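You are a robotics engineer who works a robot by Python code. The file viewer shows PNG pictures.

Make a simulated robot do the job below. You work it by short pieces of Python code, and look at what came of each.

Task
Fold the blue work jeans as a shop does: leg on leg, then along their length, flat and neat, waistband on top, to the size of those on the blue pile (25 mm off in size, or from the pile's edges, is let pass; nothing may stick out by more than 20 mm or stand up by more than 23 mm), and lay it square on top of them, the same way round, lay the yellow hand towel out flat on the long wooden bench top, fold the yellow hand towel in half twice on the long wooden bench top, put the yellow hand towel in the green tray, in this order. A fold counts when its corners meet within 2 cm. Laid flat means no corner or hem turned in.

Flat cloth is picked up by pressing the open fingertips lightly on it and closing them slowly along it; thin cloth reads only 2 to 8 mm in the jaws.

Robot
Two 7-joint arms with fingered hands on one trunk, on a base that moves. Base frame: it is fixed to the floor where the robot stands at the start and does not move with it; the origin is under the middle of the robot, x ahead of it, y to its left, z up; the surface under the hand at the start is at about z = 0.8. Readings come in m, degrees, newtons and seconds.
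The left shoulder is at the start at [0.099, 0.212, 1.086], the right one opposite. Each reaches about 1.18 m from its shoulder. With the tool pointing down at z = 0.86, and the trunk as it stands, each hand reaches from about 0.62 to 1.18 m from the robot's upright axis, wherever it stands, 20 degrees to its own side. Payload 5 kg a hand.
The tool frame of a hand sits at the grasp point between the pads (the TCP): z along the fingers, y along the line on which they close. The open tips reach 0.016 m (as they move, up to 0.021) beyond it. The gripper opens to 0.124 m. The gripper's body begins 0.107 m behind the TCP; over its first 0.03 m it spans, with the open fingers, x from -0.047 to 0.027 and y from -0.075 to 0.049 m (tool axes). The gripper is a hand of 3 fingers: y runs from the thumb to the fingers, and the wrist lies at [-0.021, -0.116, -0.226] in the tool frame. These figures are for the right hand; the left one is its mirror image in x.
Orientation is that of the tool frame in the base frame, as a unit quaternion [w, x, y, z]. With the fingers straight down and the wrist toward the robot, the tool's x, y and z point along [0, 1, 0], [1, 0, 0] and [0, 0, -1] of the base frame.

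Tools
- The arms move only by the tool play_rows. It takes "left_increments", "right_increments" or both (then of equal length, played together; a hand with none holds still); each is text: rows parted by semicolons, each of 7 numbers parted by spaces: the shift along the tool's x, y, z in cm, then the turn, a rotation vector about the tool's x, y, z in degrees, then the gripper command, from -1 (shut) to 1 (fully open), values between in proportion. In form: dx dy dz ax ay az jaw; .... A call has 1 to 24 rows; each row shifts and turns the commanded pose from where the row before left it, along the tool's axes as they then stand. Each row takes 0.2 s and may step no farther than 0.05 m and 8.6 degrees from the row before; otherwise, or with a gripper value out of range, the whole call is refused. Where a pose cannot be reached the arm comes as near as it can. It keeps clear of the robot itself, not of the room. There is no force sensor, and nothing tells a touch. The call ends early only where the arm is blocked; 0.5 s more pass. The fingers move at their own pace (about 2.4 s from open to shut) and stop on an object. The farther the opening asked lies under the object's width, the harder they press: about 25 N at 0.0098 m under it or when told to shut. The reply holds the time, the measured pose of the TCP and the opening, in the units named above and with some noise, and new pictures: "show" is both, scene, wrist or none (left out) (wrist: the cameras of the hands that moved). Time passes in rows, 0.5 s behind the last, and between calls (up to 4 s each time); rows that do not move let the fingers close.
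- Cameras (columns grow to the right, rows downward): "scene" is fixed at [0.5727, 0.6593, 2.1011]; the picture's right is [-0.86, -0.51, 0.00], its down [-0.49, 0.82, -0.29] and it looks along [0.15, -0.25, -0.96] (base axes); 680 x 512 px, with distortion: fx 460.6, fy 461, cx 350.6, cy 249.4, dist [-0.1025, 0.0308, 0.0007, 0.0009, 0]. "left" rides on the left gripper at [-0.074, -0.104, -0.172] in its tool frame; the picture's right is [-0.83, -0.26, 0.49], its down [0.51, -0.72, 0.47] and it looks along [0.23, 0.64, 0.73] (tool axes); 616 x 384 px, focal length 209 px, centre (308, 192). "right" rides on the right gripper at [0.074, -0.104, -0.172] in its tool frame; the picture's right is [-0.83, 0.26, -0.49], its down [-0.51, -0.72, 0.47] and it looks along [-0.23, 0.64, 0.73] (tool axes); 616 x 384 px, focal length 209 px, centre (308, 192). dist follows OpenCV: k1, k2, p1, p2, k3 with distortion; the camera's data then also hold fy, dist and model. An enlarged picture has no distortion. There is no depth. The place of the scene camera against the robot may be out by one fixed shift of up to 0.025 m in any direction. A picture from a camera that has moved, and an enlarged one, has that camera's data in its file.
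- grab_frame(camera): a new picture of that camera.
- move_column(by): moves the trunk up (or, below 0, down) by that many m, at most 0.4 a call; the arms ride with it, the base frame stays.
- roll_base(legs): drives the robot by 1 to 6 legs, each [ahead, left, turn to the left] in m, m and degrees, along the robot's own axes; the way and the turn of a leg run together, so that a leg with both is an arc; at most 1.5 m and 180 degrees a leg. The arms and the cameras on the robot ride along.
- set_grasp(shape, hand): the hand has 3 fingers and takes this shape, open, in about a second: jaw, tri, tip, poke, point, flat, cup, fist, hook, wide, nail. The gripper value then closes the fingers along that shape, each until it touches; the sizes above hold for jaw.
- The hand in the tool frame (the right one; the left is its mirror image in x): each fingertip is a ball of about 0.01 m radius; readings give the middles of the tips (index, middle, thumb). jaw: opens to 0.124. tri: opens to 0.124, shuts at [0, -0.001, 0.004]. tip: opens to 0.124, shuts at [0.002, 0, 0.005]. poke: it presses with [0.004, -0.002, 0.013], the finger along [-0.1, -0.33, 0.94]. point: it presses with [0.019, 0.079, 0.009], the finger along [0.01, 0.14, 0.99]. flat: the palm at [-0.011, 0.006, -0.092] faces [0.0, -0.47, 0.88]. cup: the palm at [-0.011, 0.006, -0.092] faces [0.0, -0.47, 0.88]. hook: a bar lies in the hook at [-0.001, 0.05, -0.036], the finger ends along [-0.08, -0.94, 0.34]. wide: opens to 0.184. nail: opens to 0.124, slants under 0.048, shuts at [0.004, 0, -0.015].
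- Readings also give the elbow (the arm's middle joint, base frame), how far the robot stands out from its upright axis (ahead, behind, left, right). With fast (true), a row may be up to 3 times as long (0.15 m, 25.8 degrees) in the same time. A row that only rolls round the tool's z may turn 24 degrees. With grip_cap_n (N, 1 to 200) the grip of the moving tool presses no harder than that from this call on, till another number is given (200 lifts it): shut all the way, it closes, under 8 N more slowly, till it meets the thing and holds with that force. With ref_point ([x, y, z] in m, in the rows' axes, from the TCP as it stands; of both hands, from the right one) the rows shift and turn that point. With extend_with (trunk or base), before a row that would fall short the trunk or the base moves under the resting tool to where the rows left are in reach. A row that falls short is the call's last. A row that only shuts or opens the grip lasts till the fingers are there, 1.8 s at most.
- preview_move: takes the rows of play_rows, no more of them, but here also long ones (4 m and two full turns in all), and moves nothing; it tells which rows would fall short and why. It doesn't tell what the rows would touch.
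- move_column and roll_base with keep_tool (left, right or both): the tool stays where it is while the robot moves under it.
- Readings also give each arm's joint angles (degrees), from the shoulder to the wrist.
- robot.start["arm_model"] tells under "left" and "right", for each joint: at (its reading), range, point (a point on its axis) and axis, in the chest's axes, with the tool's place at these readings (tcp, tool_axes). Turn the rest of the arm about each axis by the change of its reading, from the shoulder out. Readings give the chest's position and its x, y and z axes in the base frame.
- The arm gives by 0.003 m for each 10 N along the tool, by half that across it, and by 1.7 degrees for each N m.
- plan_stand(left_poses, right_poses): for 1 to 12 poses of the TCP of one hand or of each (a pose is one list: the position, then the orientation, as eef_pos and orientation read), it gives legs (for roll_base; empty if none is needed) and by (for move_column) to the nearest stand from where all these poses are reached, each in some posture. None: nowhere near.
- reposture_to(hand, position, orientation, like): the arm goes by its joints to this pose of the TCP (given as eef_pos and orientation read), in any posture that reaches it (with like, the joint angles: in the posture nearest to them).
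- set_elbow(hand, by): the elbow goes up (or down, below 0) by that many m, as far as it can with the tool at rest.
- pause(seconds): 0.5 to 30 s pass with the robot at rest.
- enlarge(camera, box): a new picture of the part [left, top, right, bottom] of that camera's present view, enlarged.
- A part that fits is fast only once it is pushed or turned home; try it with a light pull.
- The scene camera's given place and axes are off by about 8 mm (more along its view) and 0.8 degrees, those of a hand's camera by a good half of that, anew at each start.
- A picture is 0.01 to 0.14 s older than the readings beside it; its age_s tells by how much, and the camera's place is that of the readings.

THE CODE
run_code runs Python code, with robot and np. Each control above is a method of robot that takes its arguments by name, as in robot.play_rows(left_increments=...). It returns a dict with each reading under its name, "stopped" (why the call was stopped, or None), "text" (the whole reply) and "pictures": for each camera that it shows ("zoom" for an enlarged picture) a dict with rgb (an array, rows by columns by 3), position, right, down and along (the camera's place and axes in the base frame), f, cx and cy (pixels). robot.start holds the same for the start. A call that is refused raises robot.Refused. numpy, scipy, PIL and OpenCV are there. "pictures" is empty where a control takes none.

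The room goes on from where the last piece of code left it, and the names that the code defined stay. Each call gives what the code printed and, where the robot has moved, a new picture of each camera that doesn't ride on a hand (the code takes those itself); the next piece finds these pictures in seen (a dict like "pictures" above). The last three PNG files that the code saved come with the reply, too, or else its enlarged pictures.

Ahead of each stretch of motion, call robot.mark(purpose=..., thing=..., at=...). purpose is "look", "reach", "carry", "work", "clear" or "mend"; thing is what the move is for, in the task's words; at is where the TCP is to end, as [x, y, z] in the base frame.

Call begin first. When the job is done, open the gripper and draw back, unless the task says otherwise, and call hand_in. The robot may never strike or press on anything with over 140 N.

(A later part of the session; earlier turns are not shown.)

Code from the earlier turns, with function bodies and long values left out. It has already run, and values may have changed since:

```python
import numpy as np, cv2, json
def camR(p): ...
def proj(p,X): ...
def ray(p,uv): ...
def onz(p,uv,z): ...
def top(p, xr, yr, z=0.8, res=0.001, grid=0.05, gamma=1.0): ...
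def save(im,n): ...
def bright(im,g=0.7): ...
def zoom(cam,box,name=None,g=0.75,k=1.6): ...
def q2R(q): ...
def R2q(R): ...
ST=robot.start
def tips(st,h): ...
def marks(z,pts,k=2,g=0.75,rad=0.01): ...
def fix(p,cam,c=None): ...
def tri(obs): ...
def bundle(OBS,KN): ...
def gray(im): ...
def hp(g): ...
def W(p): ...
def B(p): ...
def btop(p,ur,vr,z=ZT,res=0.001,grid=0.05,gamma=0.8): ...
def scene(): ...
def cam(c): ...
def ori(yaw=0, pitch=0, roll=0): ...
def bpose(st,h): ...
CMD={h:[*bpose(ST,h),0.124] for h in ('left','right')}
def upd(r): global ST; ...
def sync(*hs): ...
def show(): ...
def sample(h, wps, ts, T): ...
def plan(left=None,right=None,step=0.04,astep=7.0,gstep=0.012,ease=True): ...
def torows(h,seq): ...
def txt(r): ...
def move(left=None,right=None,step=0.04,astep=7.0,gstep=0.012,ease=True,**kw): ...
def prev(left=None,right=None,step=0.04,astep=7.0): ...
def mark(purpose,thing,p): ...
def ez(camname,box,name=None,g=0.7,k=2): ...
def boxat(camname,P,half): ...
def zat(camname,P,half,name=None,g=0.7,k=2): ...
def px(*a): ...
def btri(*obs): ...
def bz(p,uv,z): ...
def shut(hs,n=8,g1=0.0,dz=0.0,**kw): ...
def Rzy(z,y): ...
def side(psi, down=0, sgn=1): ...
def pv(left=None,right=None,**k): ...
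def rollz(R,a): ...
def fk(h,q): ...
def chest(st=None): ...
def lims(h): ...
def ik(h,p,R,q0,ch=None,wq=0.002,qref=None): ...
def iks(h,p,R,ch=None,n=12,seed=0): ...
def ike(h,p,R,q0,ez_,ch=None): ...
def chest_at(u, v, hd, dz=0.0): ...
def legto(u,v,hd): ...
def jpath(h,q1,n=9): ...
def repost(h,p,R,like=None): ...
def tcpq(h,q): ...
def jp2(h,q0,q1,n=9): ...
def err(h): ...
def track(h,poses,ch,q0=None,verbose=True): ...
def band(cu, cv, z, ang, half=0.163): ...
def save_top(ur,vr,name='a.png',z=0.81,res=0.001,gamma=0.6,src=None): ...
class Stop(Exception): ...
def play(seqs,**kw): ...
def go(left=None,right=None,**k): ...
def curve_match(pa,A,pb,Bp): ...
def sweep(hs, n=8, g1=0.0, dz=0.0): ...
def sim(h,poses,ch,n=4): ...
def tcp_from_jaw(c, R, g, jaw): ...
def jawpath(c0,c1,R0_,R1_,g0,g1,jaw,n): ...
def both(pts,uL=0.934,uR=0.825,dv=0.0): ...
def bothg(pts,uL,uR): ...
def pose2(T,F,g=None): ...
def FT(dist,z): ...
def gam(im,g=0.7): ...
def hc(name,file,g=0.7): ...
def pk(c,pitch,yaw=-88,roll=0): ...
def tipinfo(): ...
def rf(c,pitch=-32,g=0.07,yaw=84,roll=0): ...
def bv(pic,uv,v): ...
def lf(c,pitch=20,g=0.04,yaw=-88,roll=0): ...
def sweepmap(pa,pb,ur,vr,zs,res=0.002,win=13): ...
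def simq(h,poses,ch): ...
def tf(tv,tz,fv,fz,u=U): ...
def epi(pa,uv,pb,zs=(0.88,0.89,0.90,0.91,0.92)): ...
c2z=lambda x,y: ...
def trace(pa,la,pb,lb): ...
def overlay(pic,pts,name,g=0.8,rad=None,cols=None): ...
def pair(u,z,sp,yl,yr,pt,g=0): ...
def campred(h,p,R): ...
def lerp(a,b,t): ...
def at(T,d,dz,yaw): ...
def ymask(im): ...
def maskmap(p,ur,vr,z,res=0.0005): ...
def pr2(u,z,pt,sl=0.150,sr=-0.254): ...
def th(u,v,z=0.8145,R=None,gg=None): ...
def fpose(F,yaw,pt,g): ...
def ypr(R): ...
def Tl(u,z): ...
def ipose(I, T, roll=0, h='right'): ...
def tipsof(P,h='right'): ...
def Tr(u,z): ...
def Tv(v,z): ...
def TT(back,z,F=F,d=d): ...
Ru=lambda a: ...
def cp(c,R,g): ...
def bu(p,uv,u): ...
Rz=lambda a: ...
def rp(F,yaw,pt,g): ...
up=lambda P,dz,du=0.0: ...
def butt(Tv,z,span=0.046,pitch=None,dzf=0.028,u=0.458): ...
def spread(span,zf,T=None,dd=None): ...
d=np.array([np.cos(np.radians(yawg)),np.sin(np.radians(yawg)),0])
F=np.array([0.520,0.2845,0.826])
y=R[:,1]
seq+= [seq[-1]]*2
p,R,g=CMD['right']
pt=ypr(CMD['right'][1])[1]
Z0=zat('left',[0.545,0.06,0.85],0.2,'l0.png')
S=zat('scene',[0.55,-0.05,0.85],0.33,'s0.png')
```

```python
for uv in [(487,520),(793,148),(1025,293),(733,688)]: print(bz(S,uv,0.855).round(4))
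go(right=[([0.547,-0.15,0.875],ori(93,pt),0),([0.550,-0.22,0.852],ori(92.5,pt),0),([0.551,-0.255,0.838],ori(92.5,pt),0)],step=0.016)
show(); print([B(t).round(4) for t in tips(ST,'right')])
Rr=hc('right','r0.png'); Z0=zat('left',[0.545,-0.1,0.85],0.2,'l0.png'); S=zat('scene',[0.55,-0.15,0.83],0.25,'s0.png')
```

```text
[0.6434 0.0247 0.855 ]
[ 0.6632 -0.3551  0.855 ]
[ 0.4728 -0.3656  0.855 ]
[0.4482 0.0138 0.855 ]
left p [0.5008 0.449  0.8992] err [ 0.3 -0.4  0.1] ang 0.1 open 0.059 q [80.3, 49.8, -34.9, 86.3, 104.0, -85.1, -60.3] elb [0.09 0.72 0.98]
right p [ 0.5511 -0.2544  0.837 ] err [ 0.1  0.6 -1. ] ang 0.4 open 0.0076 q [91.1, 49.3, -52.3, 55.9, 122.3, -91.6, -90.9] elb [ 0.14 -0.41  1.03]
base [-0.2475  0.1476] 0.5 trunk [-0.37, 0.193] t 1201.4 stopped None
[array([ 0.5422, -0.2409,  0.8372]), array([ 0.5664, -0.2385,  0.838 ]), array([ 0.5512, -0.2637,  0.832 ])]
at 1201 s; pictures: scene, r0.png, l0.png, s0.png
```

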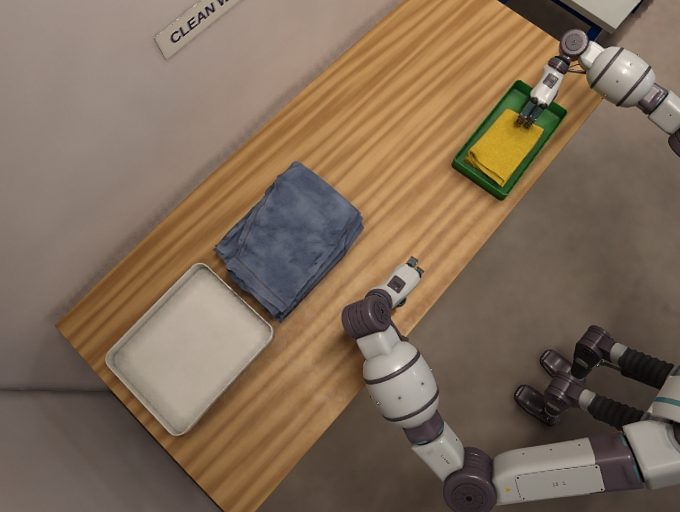

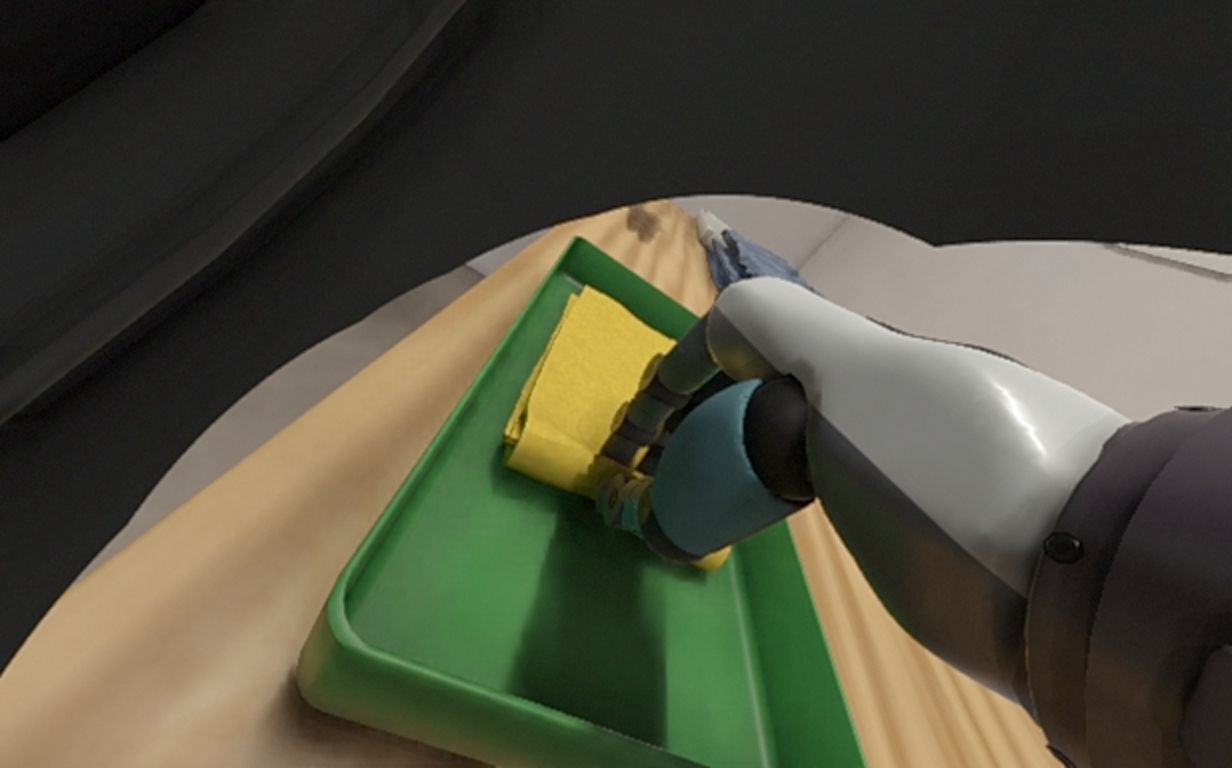

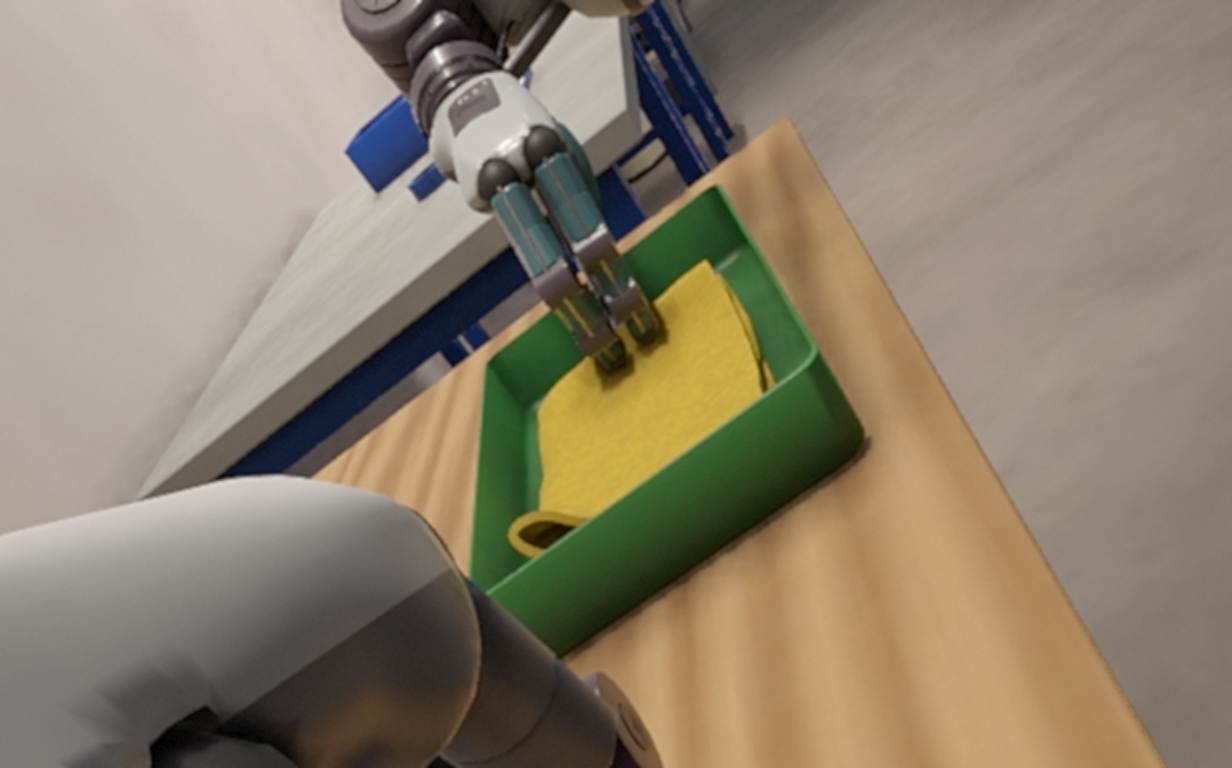

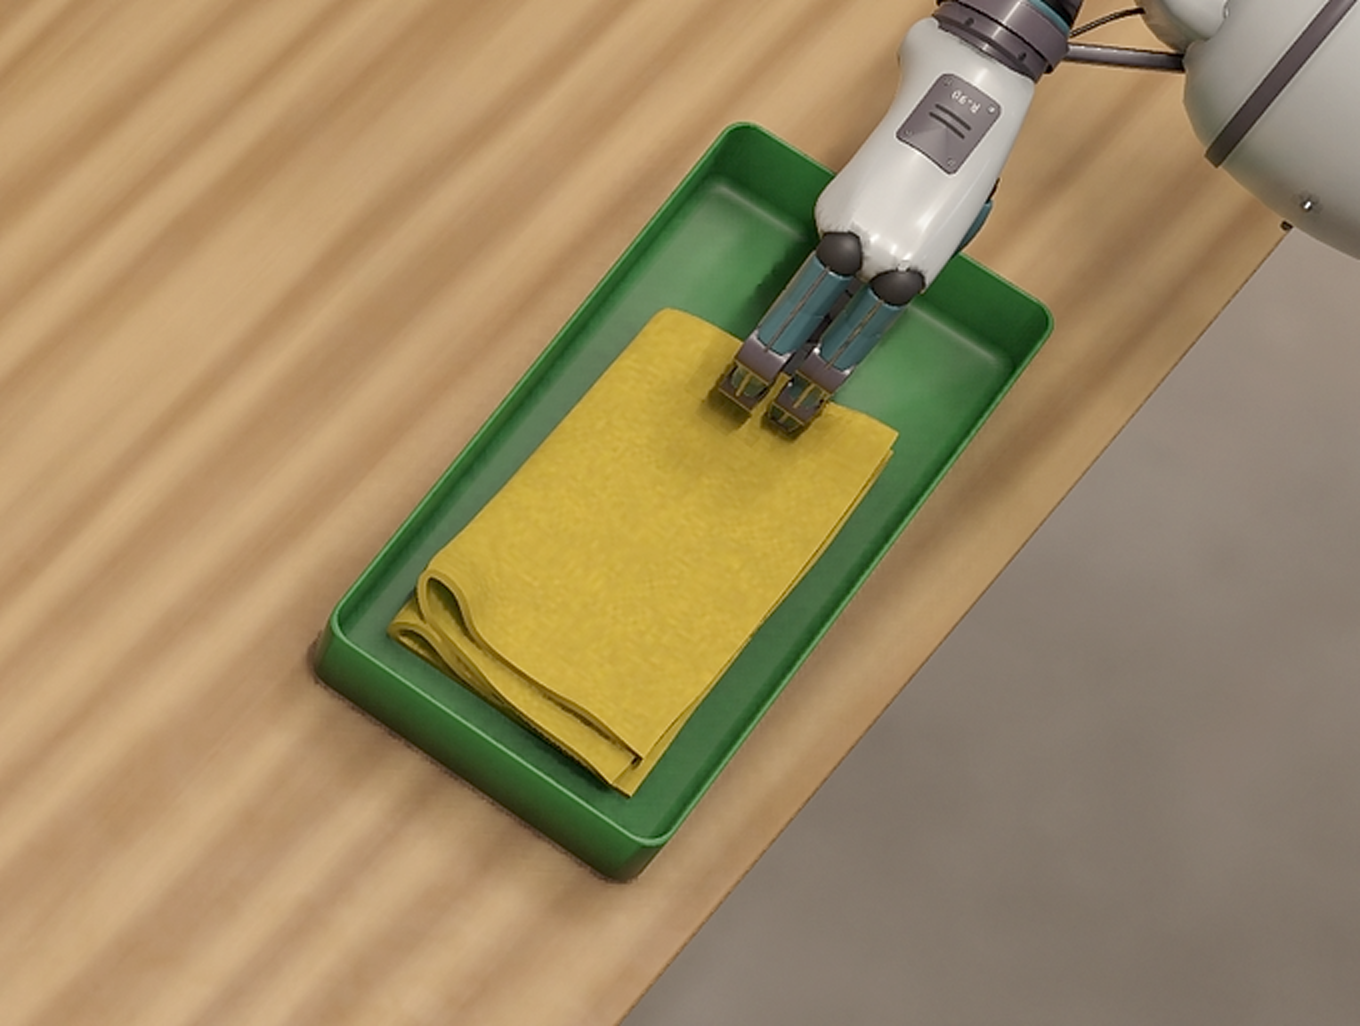

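```python
S1=zat('scene',[0.545,-0.045,0.815],0.095,'s1.png'); Z1=zat('left',[0.56,-0.06,0.83],0.09,'l1.png'); Z2=zat('right',[0.50,-0.12,0.815],0.13,'r1.png')
```

```text
at 1201 s; pictures: s1.png, l1.png, r1.png
```

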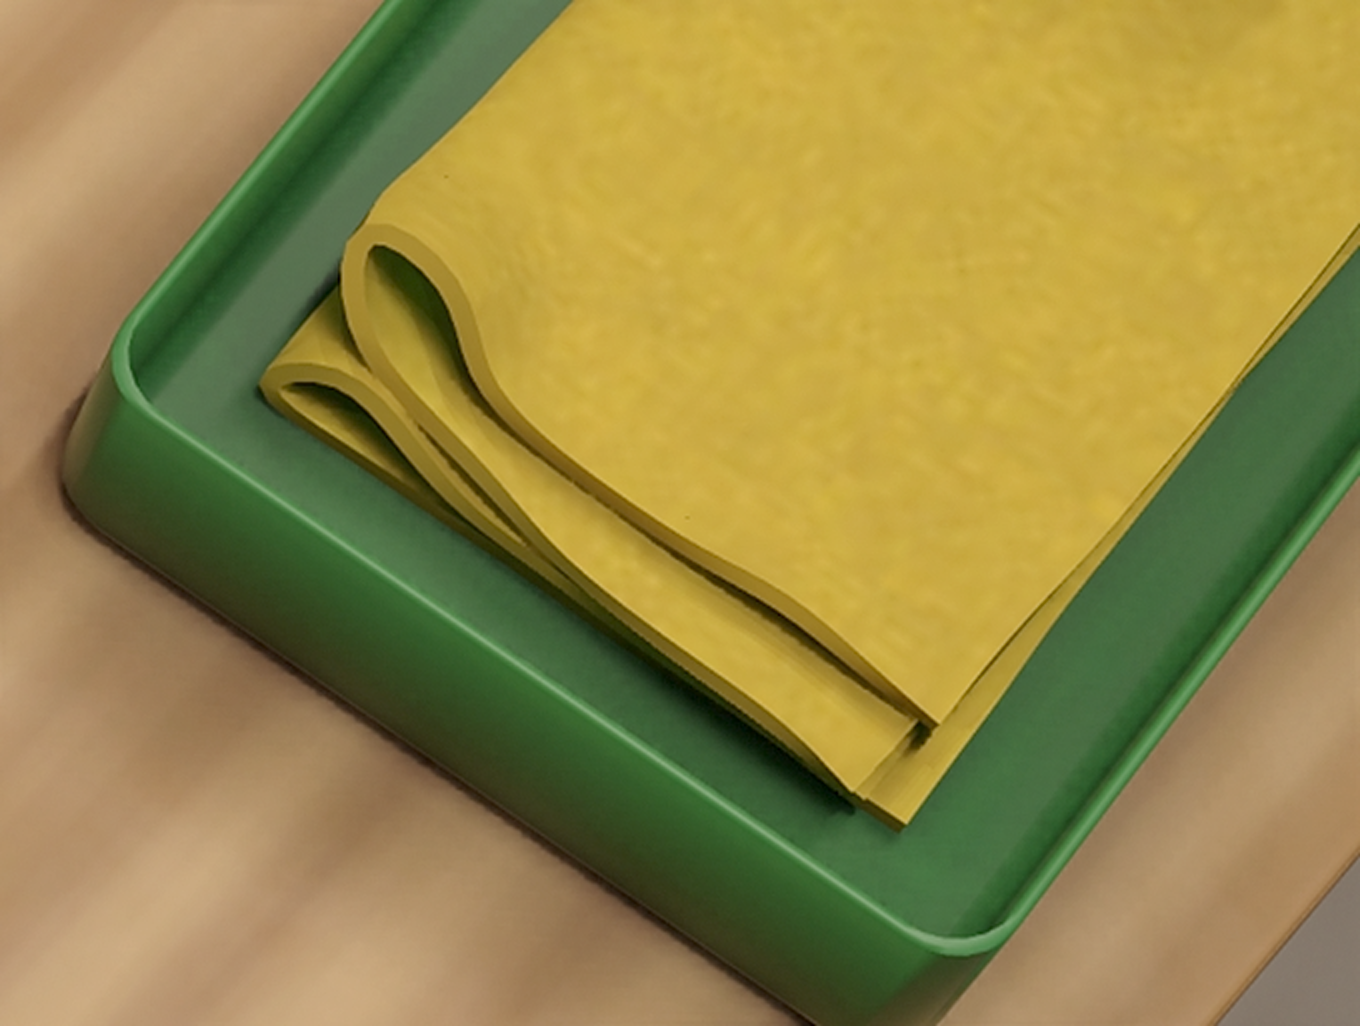

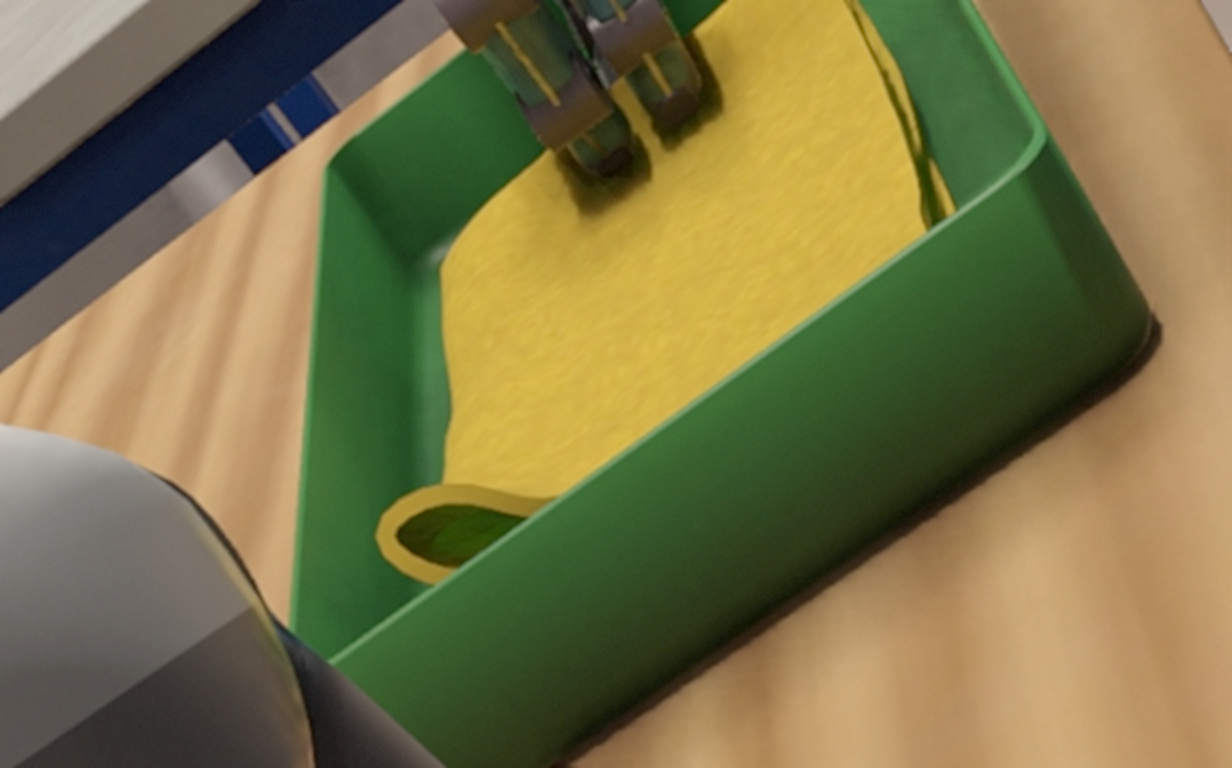

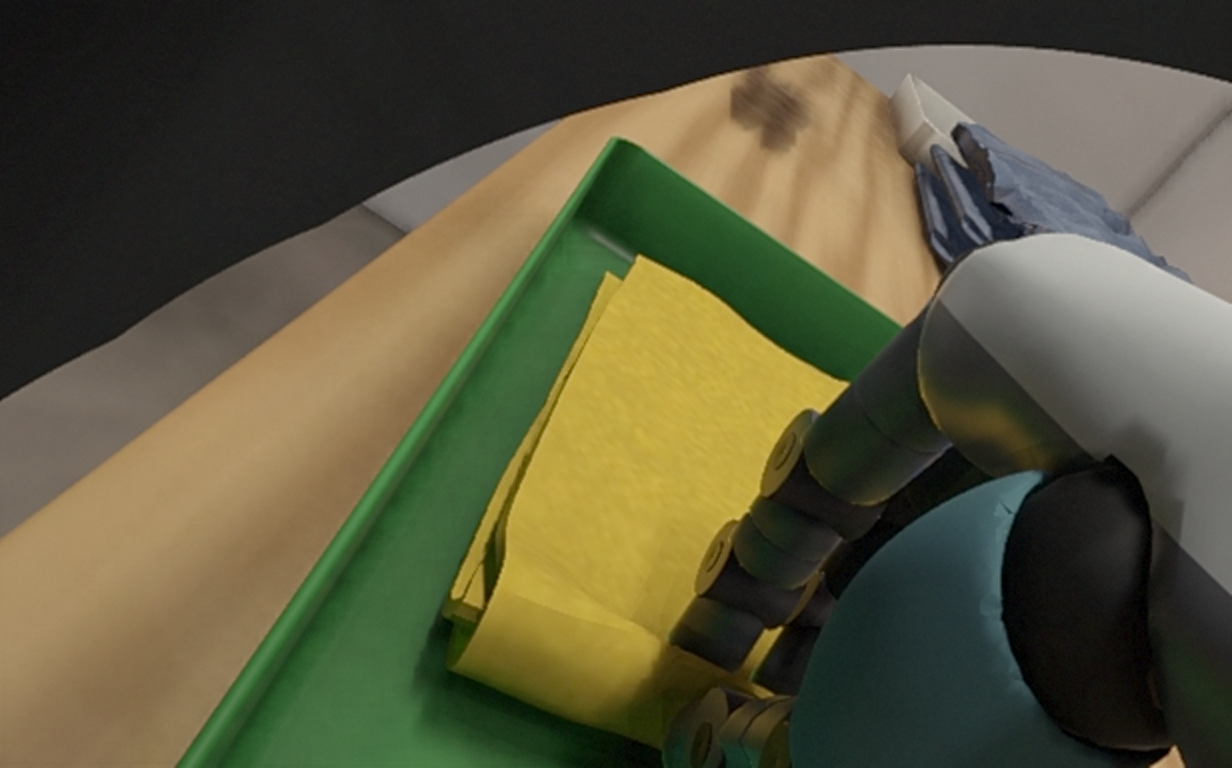

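```python
print('L1',btri((S1,(905,824)),(Z2,(607,271))))
print('L4',btri((S1,(938,722)),(Z2,(637,255))))
print('L3',bz(S1,(851,790),0.817),'L2',bz(S1,(859,795),0.812))
print('top loop apex',btri((S1,(352,243)),(Z1,(376,533))))
print('top loop top',btri((S1,(420,240)),(Z1,(440,486))))
print('bottom apex',bz(S1,(262,385),0.814), bz(S1,(262,385),0.82))
print('loop bottom',btri((S1,(362,352)),(Z1,(430,583))))
```

```text
L1 (array([ 0.476 , -0.0273,  0.8091]), [array([3., 2.]), array([1., 1.])])
L4 (array([ 0.4829, -0.0381,  0.8266]), [array([4., 3.]), array([2., 1.])])
L3 [ 0.4882 -0.0215  0.817 ] L2 [ 0.4867 -0.0246  0.812 ]
top loop apex (array([ 0.6233, -0.0349,  0.8438]), [array([10.,  3.]), array([-6.,  6.])])
top loop top (array([ 0.6115, -0.0479,  0.8394]), [array([27.,  9.]), array([-16.,  16.])])
bottom apex [ 0.6239 -0.0165  0.814 ] [ 0.623  -0.0129  0.82  ]
loop bottom (array([ 0.6131, -0.0236,  0.8318]), [array([-10.,  -3.]), array([ 6., -6.])])
at 1201 s; pictures: none, as the robot has not moved
```

```python
def fp(F,yaw,pitch,g=0.0,geff=0.004):
    R=ori(yaw,pitch); return (tcp_from_jaw(np.array(F),R,geff,'f'),R,g)
print(CMD['right'][0],fp([0.5505,-0.2397,0.8386],92.5,pt)[0])
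wps=[fp([0.5508,-0.246,0.836],92.5,5),fp([0.551,-0.252,0.834],92.5,-8)]
print(pv(right=wps,step=0.004,astep=3))
print(simq('right',[(w[0],w[1]) for w in wps],chest())[0])
print([(j['range']) for j in robot.start['arm_model']['right']['joints']] if 'joints' in robot.start['arm_model']['right'] else robot.start['arm_model']['right'])
```

```text
[ 0.551 -0.255  0.838] [ 0.5511 -0.2527  0.8395]
10 rows: every row is in reach
   r [ 0.55 -0.26  0.84] [ 134.   49. -133.   64.  160.  -69. -104.] e 0.000 m 4 elb [ 0.17 -0.41  1.23] wr [ 0.58 -0.39  1.05]
   r [ 0.55 -0.26  0.84] [ 134.   50. -125.   69.  139.  -66.  -91.] e 0.000 m 21 elb [ 0.16 -0.41  1.23] wr [ 0.58 -0.35  1.08]

{'at': [120.39, 23.94, -48.85, 104.82, 54.19, -115.17, 58.19], 'range': [[-66.0, 170.0], [-23.0, 147.0], [-147.0, 147.0], [2.0, 144.0], [-164.0, 164.0], [-115.0, 115.0], [-172.0, 172.0]], 'point': [[0.02, -0.128, 0.0], [0.02, -0.2117, 0.0], [0.1331, -0.27, 0.0664], [0.3947, -0.3811, 0.2471], [0.3834, -0.2802, 0.3518], [0.3027, -0.0493, 0.5259], [0.3554, -0.0493, 0.5099]], 'axis': [[0.0, -1.0, 0.0], [0.5059, 0.0, -0.8626], [0.7884, -0.4058, 0.4624], [-0.6112, -0.6014, 0.5145], [-0.2687, 0.7691, 0.5799], [0.2461, -0.5272, 0.8133], [0.9571, -0.0001, -0.2897]], 'slides': [False, False, False, False, False, False, False], 'tcp': [0.5293, -0.0279, 0.4121], 'tool_axes': [[0.0001, 1.0, 0.0001], [0.8074, -0.0002, 0.59], [0.59, 0.0, -0.8074]]}
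at 1201 s; pictures: scene
```

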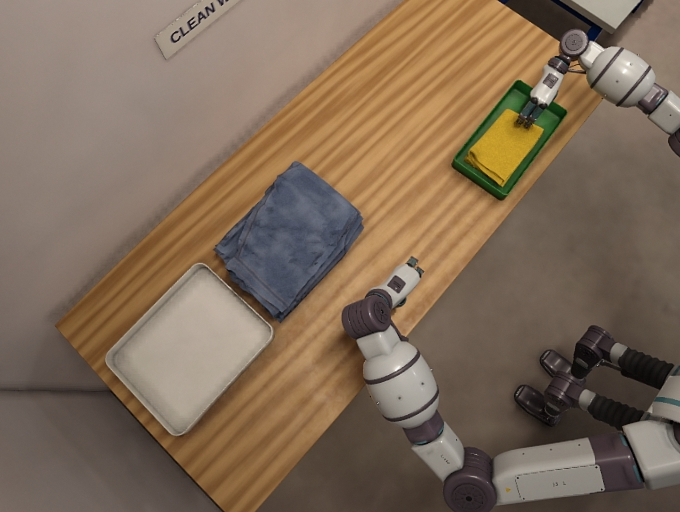

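```python
wps=[fp([0.5508,-0.248,0.8355],92.5,5),fp([0.551,-0.254,0.834],92.5,-8)]
go(right=wps,step=0.004,astep=3)
show(); print([B(t).round(4) for t in tips(ST,'right')])
S1=zat('scene',[0.545,-0.06,0.815],0.095,'s1.png'); Z2=zat('right',[0.50,-0.17,0.815],0.13,'r1.png'); Z1=zat('left',[0.56,-0.1,0.83],0.11,'l1.png')
```

```text
left p [0.5009 0.449  0.8991] err [ 0.4 -0.3  0. ] ang 0.1 open 0.059 q [80.2, 49.8, -34.9, 86.3, 103.9, -85.1, -60.4] elb [0.1  0.71 0.98]
right p [ 0.5522 -0.2638  0.8402] err [ 0.7  1.4 -0.4] ang 0.2 open 0.0069 q [97.5, 51.7, -61.4, 69.2, 101.8, -87.7, -78.4] elb [ 0.14 -0.42  1.06]
base [-0.2475  0.1476] 0.5 trunk [-0.37, 0.193] t 1203.9 stopped None
[array([ 0.543 , -0.253 ,  0.8342]), array([ 0.5667, -0.2509,  0.8344]), array([ 0.553 , -0.2747,  0.8383])]
at 1204 s; pictures: scene, s1.png, r1.png, l1.png
```

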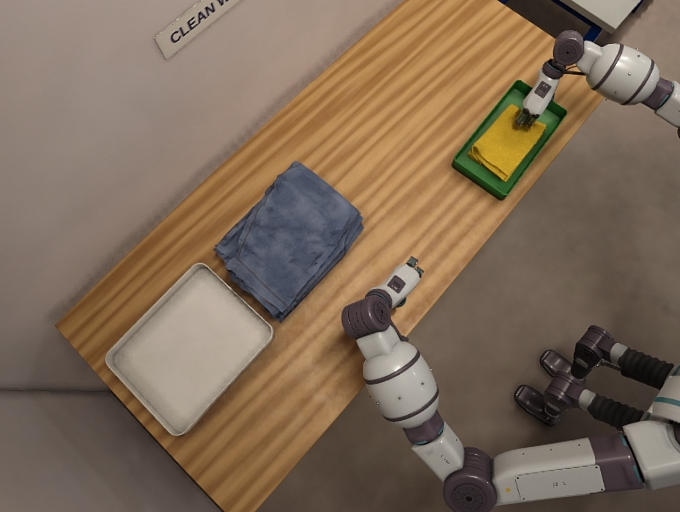

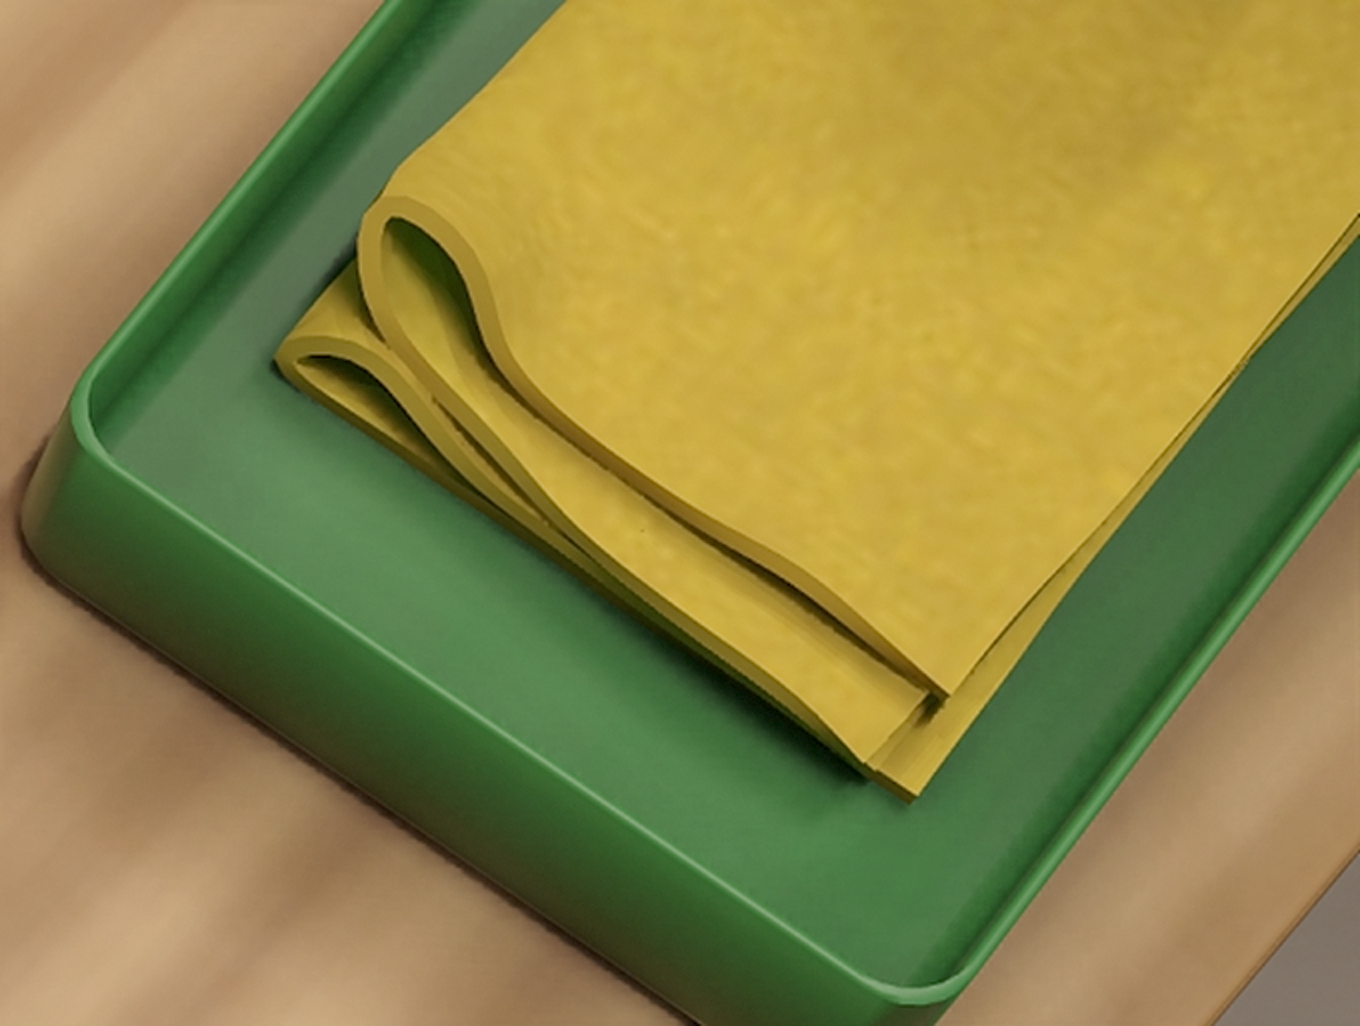

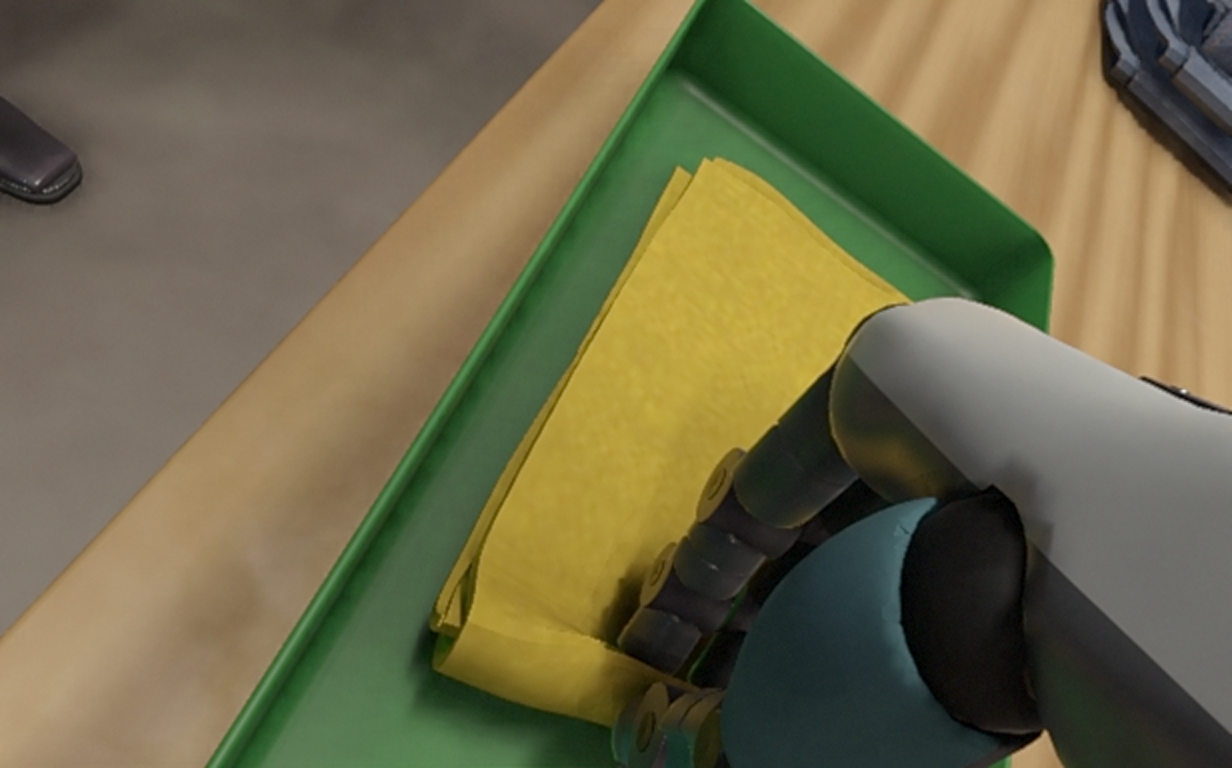

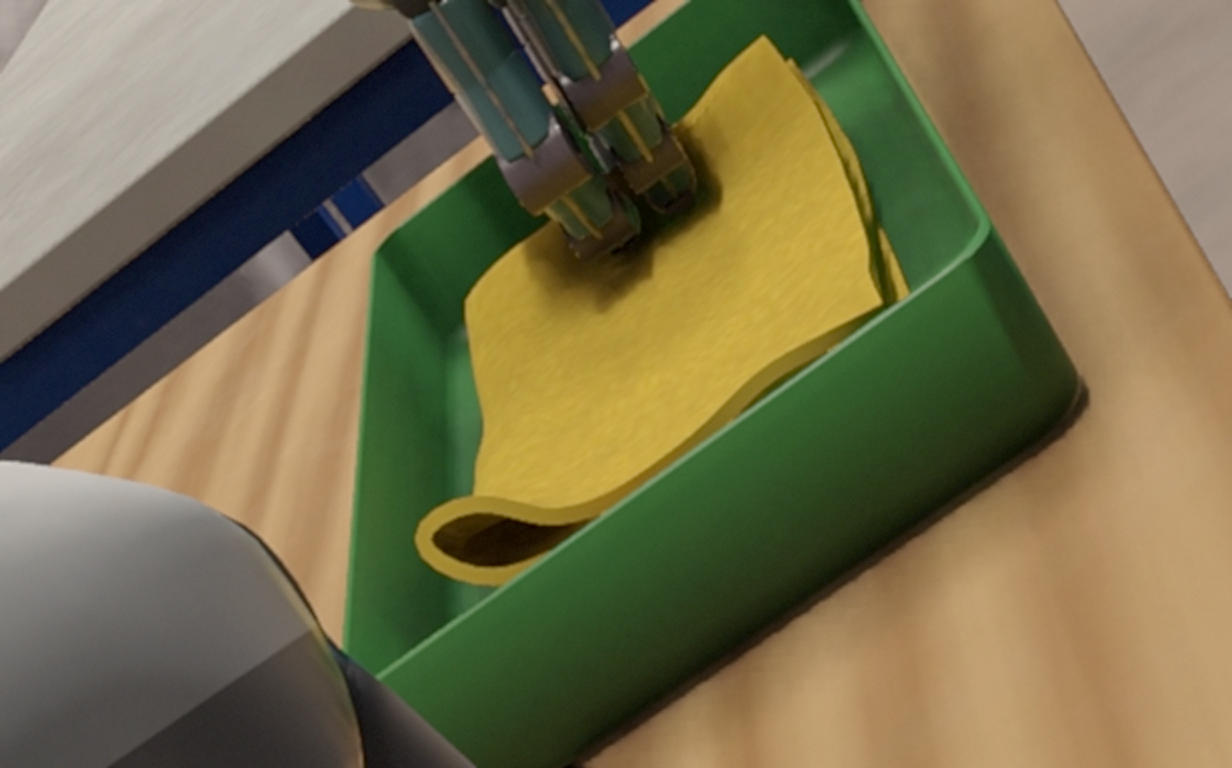

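```python
mark('clear','yellow hand towel',[0.555,-0.26,0.875])
p,R,g=CMD['right']; y=R[:,1]
Fh=np.array([0.551,-0.254,0.834])
seq=[fp(Fh,92.5,-8+6*(i+1)/6,g=gg,geff=gg) for i,gg in enumerate([0.008,0.014,0.021,0.028,0.035,0.04])]
play({'right':seq})
print([B(t).round(4) for t in tips(ST,'right')])
Z2=zat('right',[0.50,-0.24,0.815],0.11,'r0.png')
go(right=[fp(Fh+[0,0,0.012],92.5,-2,0.04,0.04),fp(Fh+[0.004,0.012,0.04],92.5,-2,0.04,0.04)],step=0.012)
show(); print([B(t).round(4) for t in tips(ST,'right')])
S1=zat('scene',[0.55,-0.16,0.815],0.19,'s1.png'); Z2=zat('right',[0.52,-0.2,0.815],0.15,'r1.png')
```

```text
[array([ 0.5433, -0.2568,  0.8332]), array([ 0.5668, -0.2559,  0.833 ]), array([ 0.5542, -0.3152,  0.8382])]
left p [0.5007 0.4491 0.8996] err [ 0.2 -0.3  0.5] ang 0.2 open 0.059 q [80.4, 49.9, -34.8, 86.3, 104.0, -85.2, -60.2] elb [0.09 0.71 0.98]
right p [ 0.5566 -0.2731  0.8779] err [ 0.3 -1.4 -2.1] ang 0.2 open 0.0396 q [99.5, 52.0, -59.5, 65.9, 106.9, -90.7, -80.5] elb [ 0.14 -0.42  1.08]
base [-0.2475  0.1476] 0.5 trunk [-0.37, 0.193] t 1207.0 stopped None
[array([ 0.5486, -0.2431,  0.8721]), array([ 0.572 , -0.2427,  0.8717]), array([ 0.5583, -0.3044,  0.8763])]
at 1207 s; pictures: scene, r0.png, s1.png, r1.png
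```

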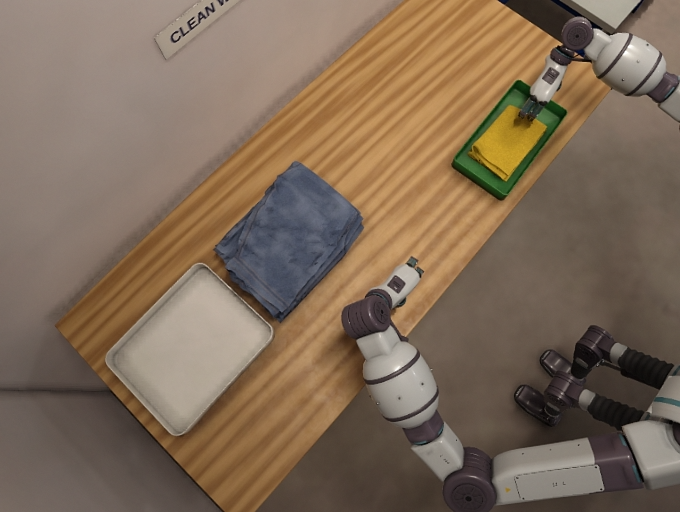

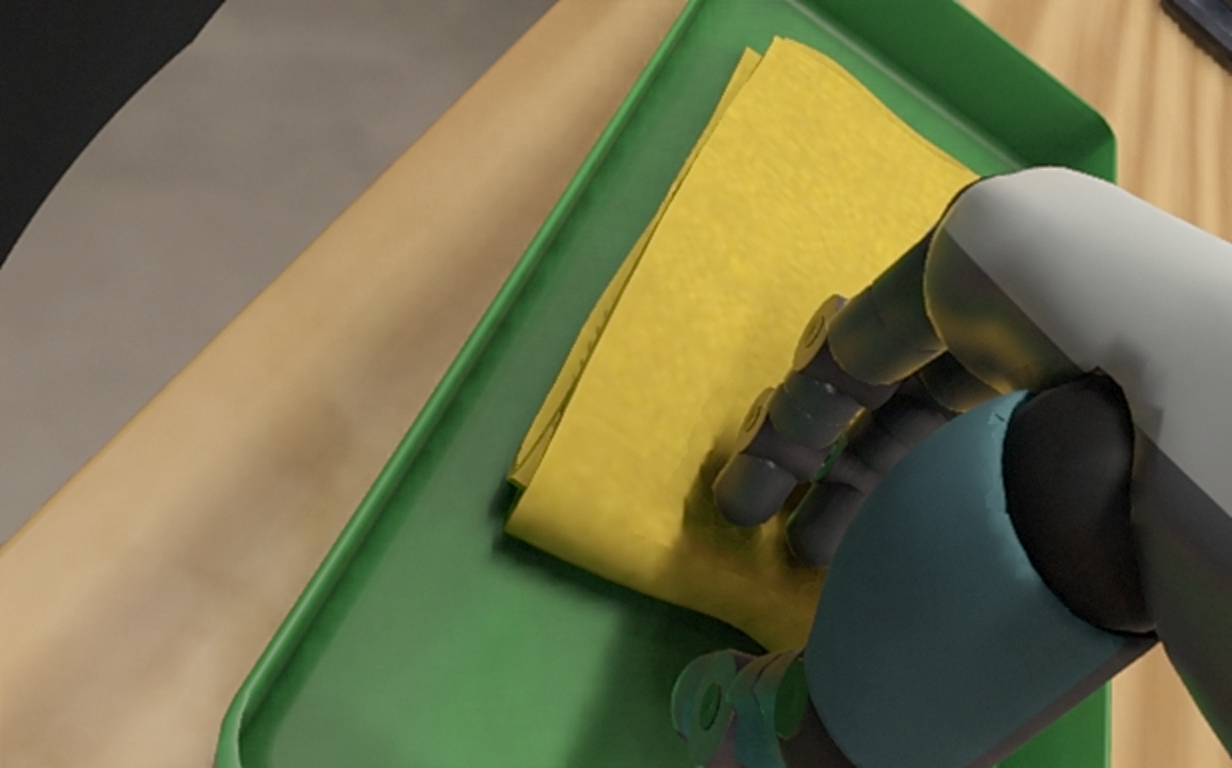

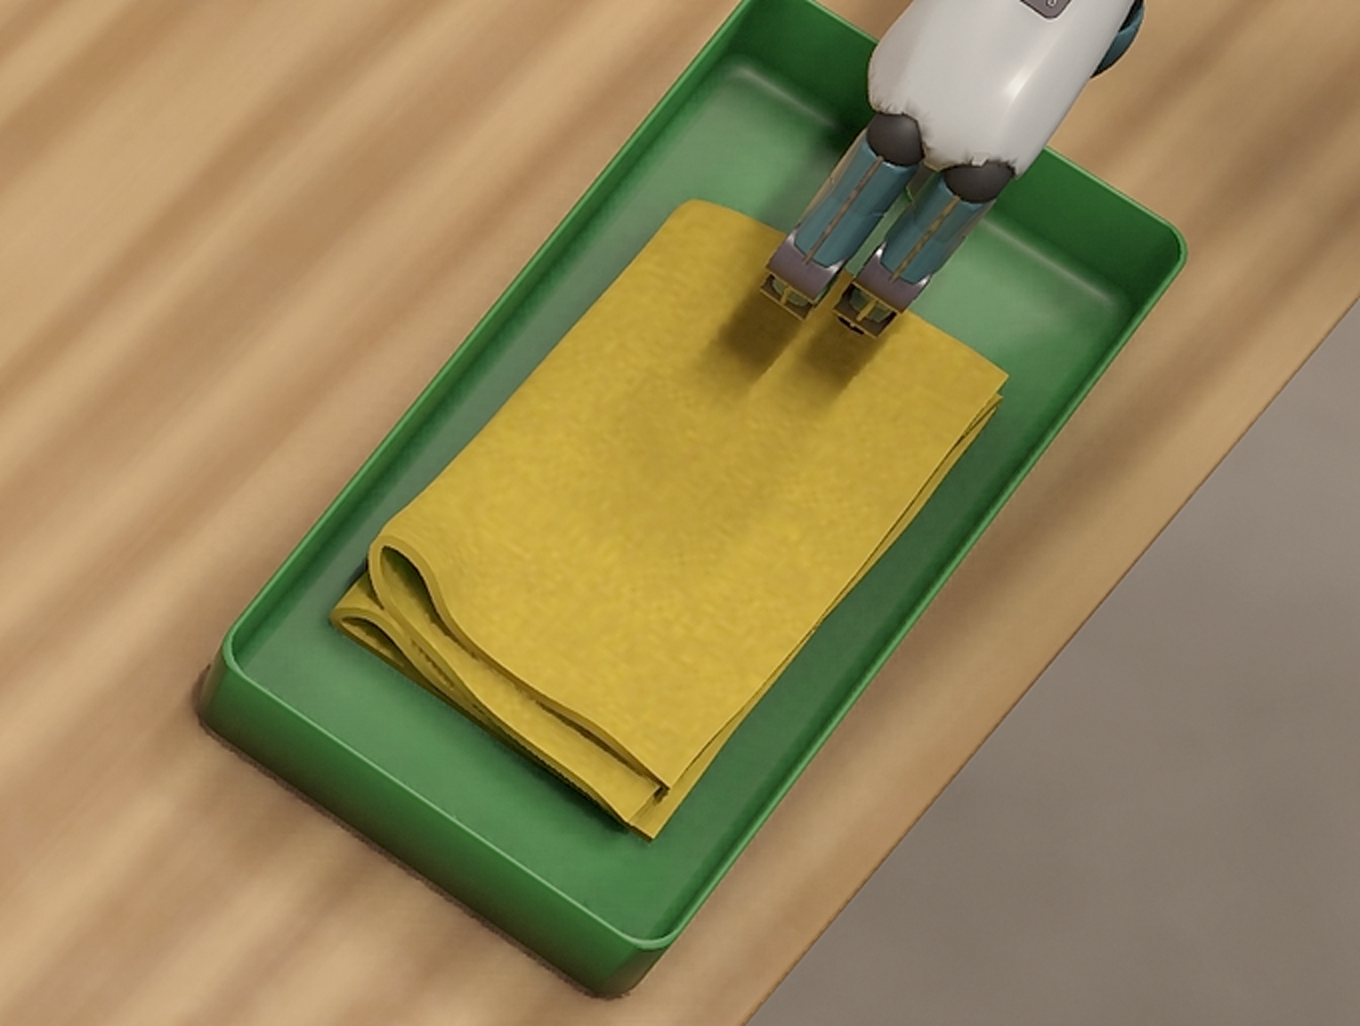

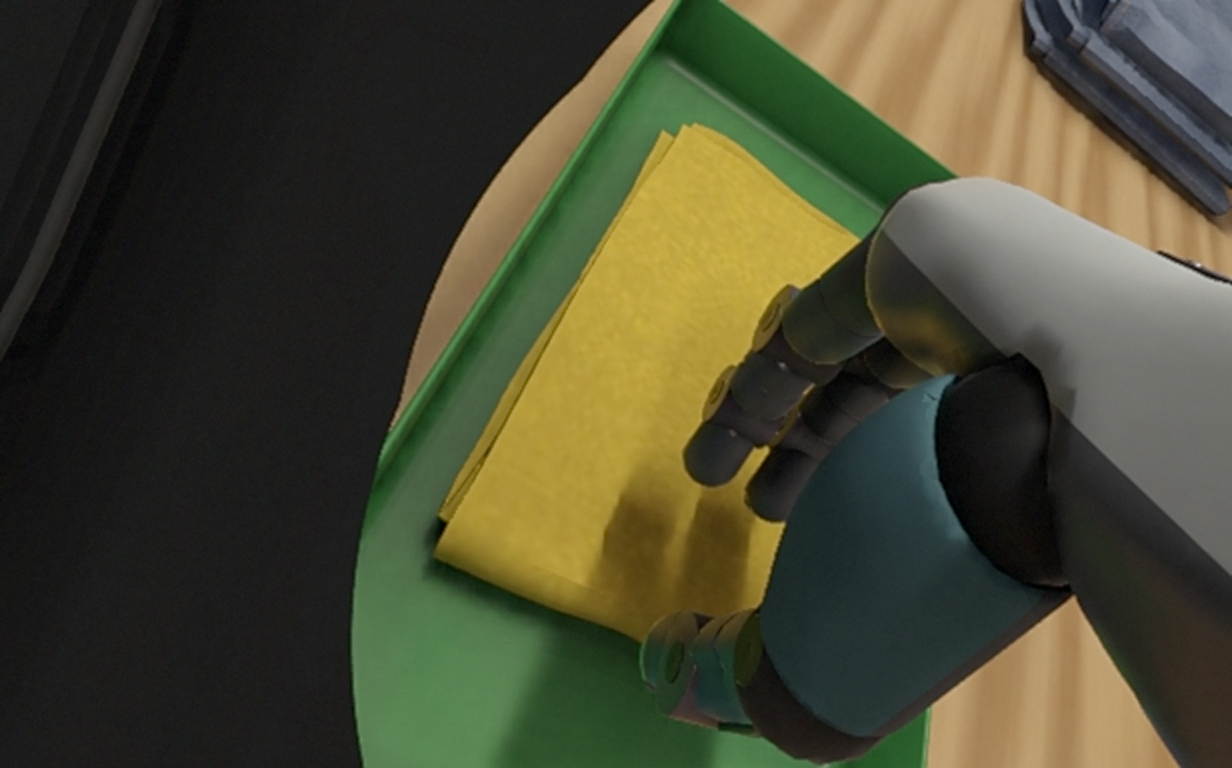

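```python
S1=zat('scene',[0.55,-0.06,0.815],0.095,'s1.png'); Z1=zat('left',[0.58,-0.07,0.83],0.08,'l1.png'); Z2=zat('right',[0.50,-0.06,0.815],0.06,'r1.png')
```

```text
at 1207 s; pictures: s1.png, l1.png, r1.png
```

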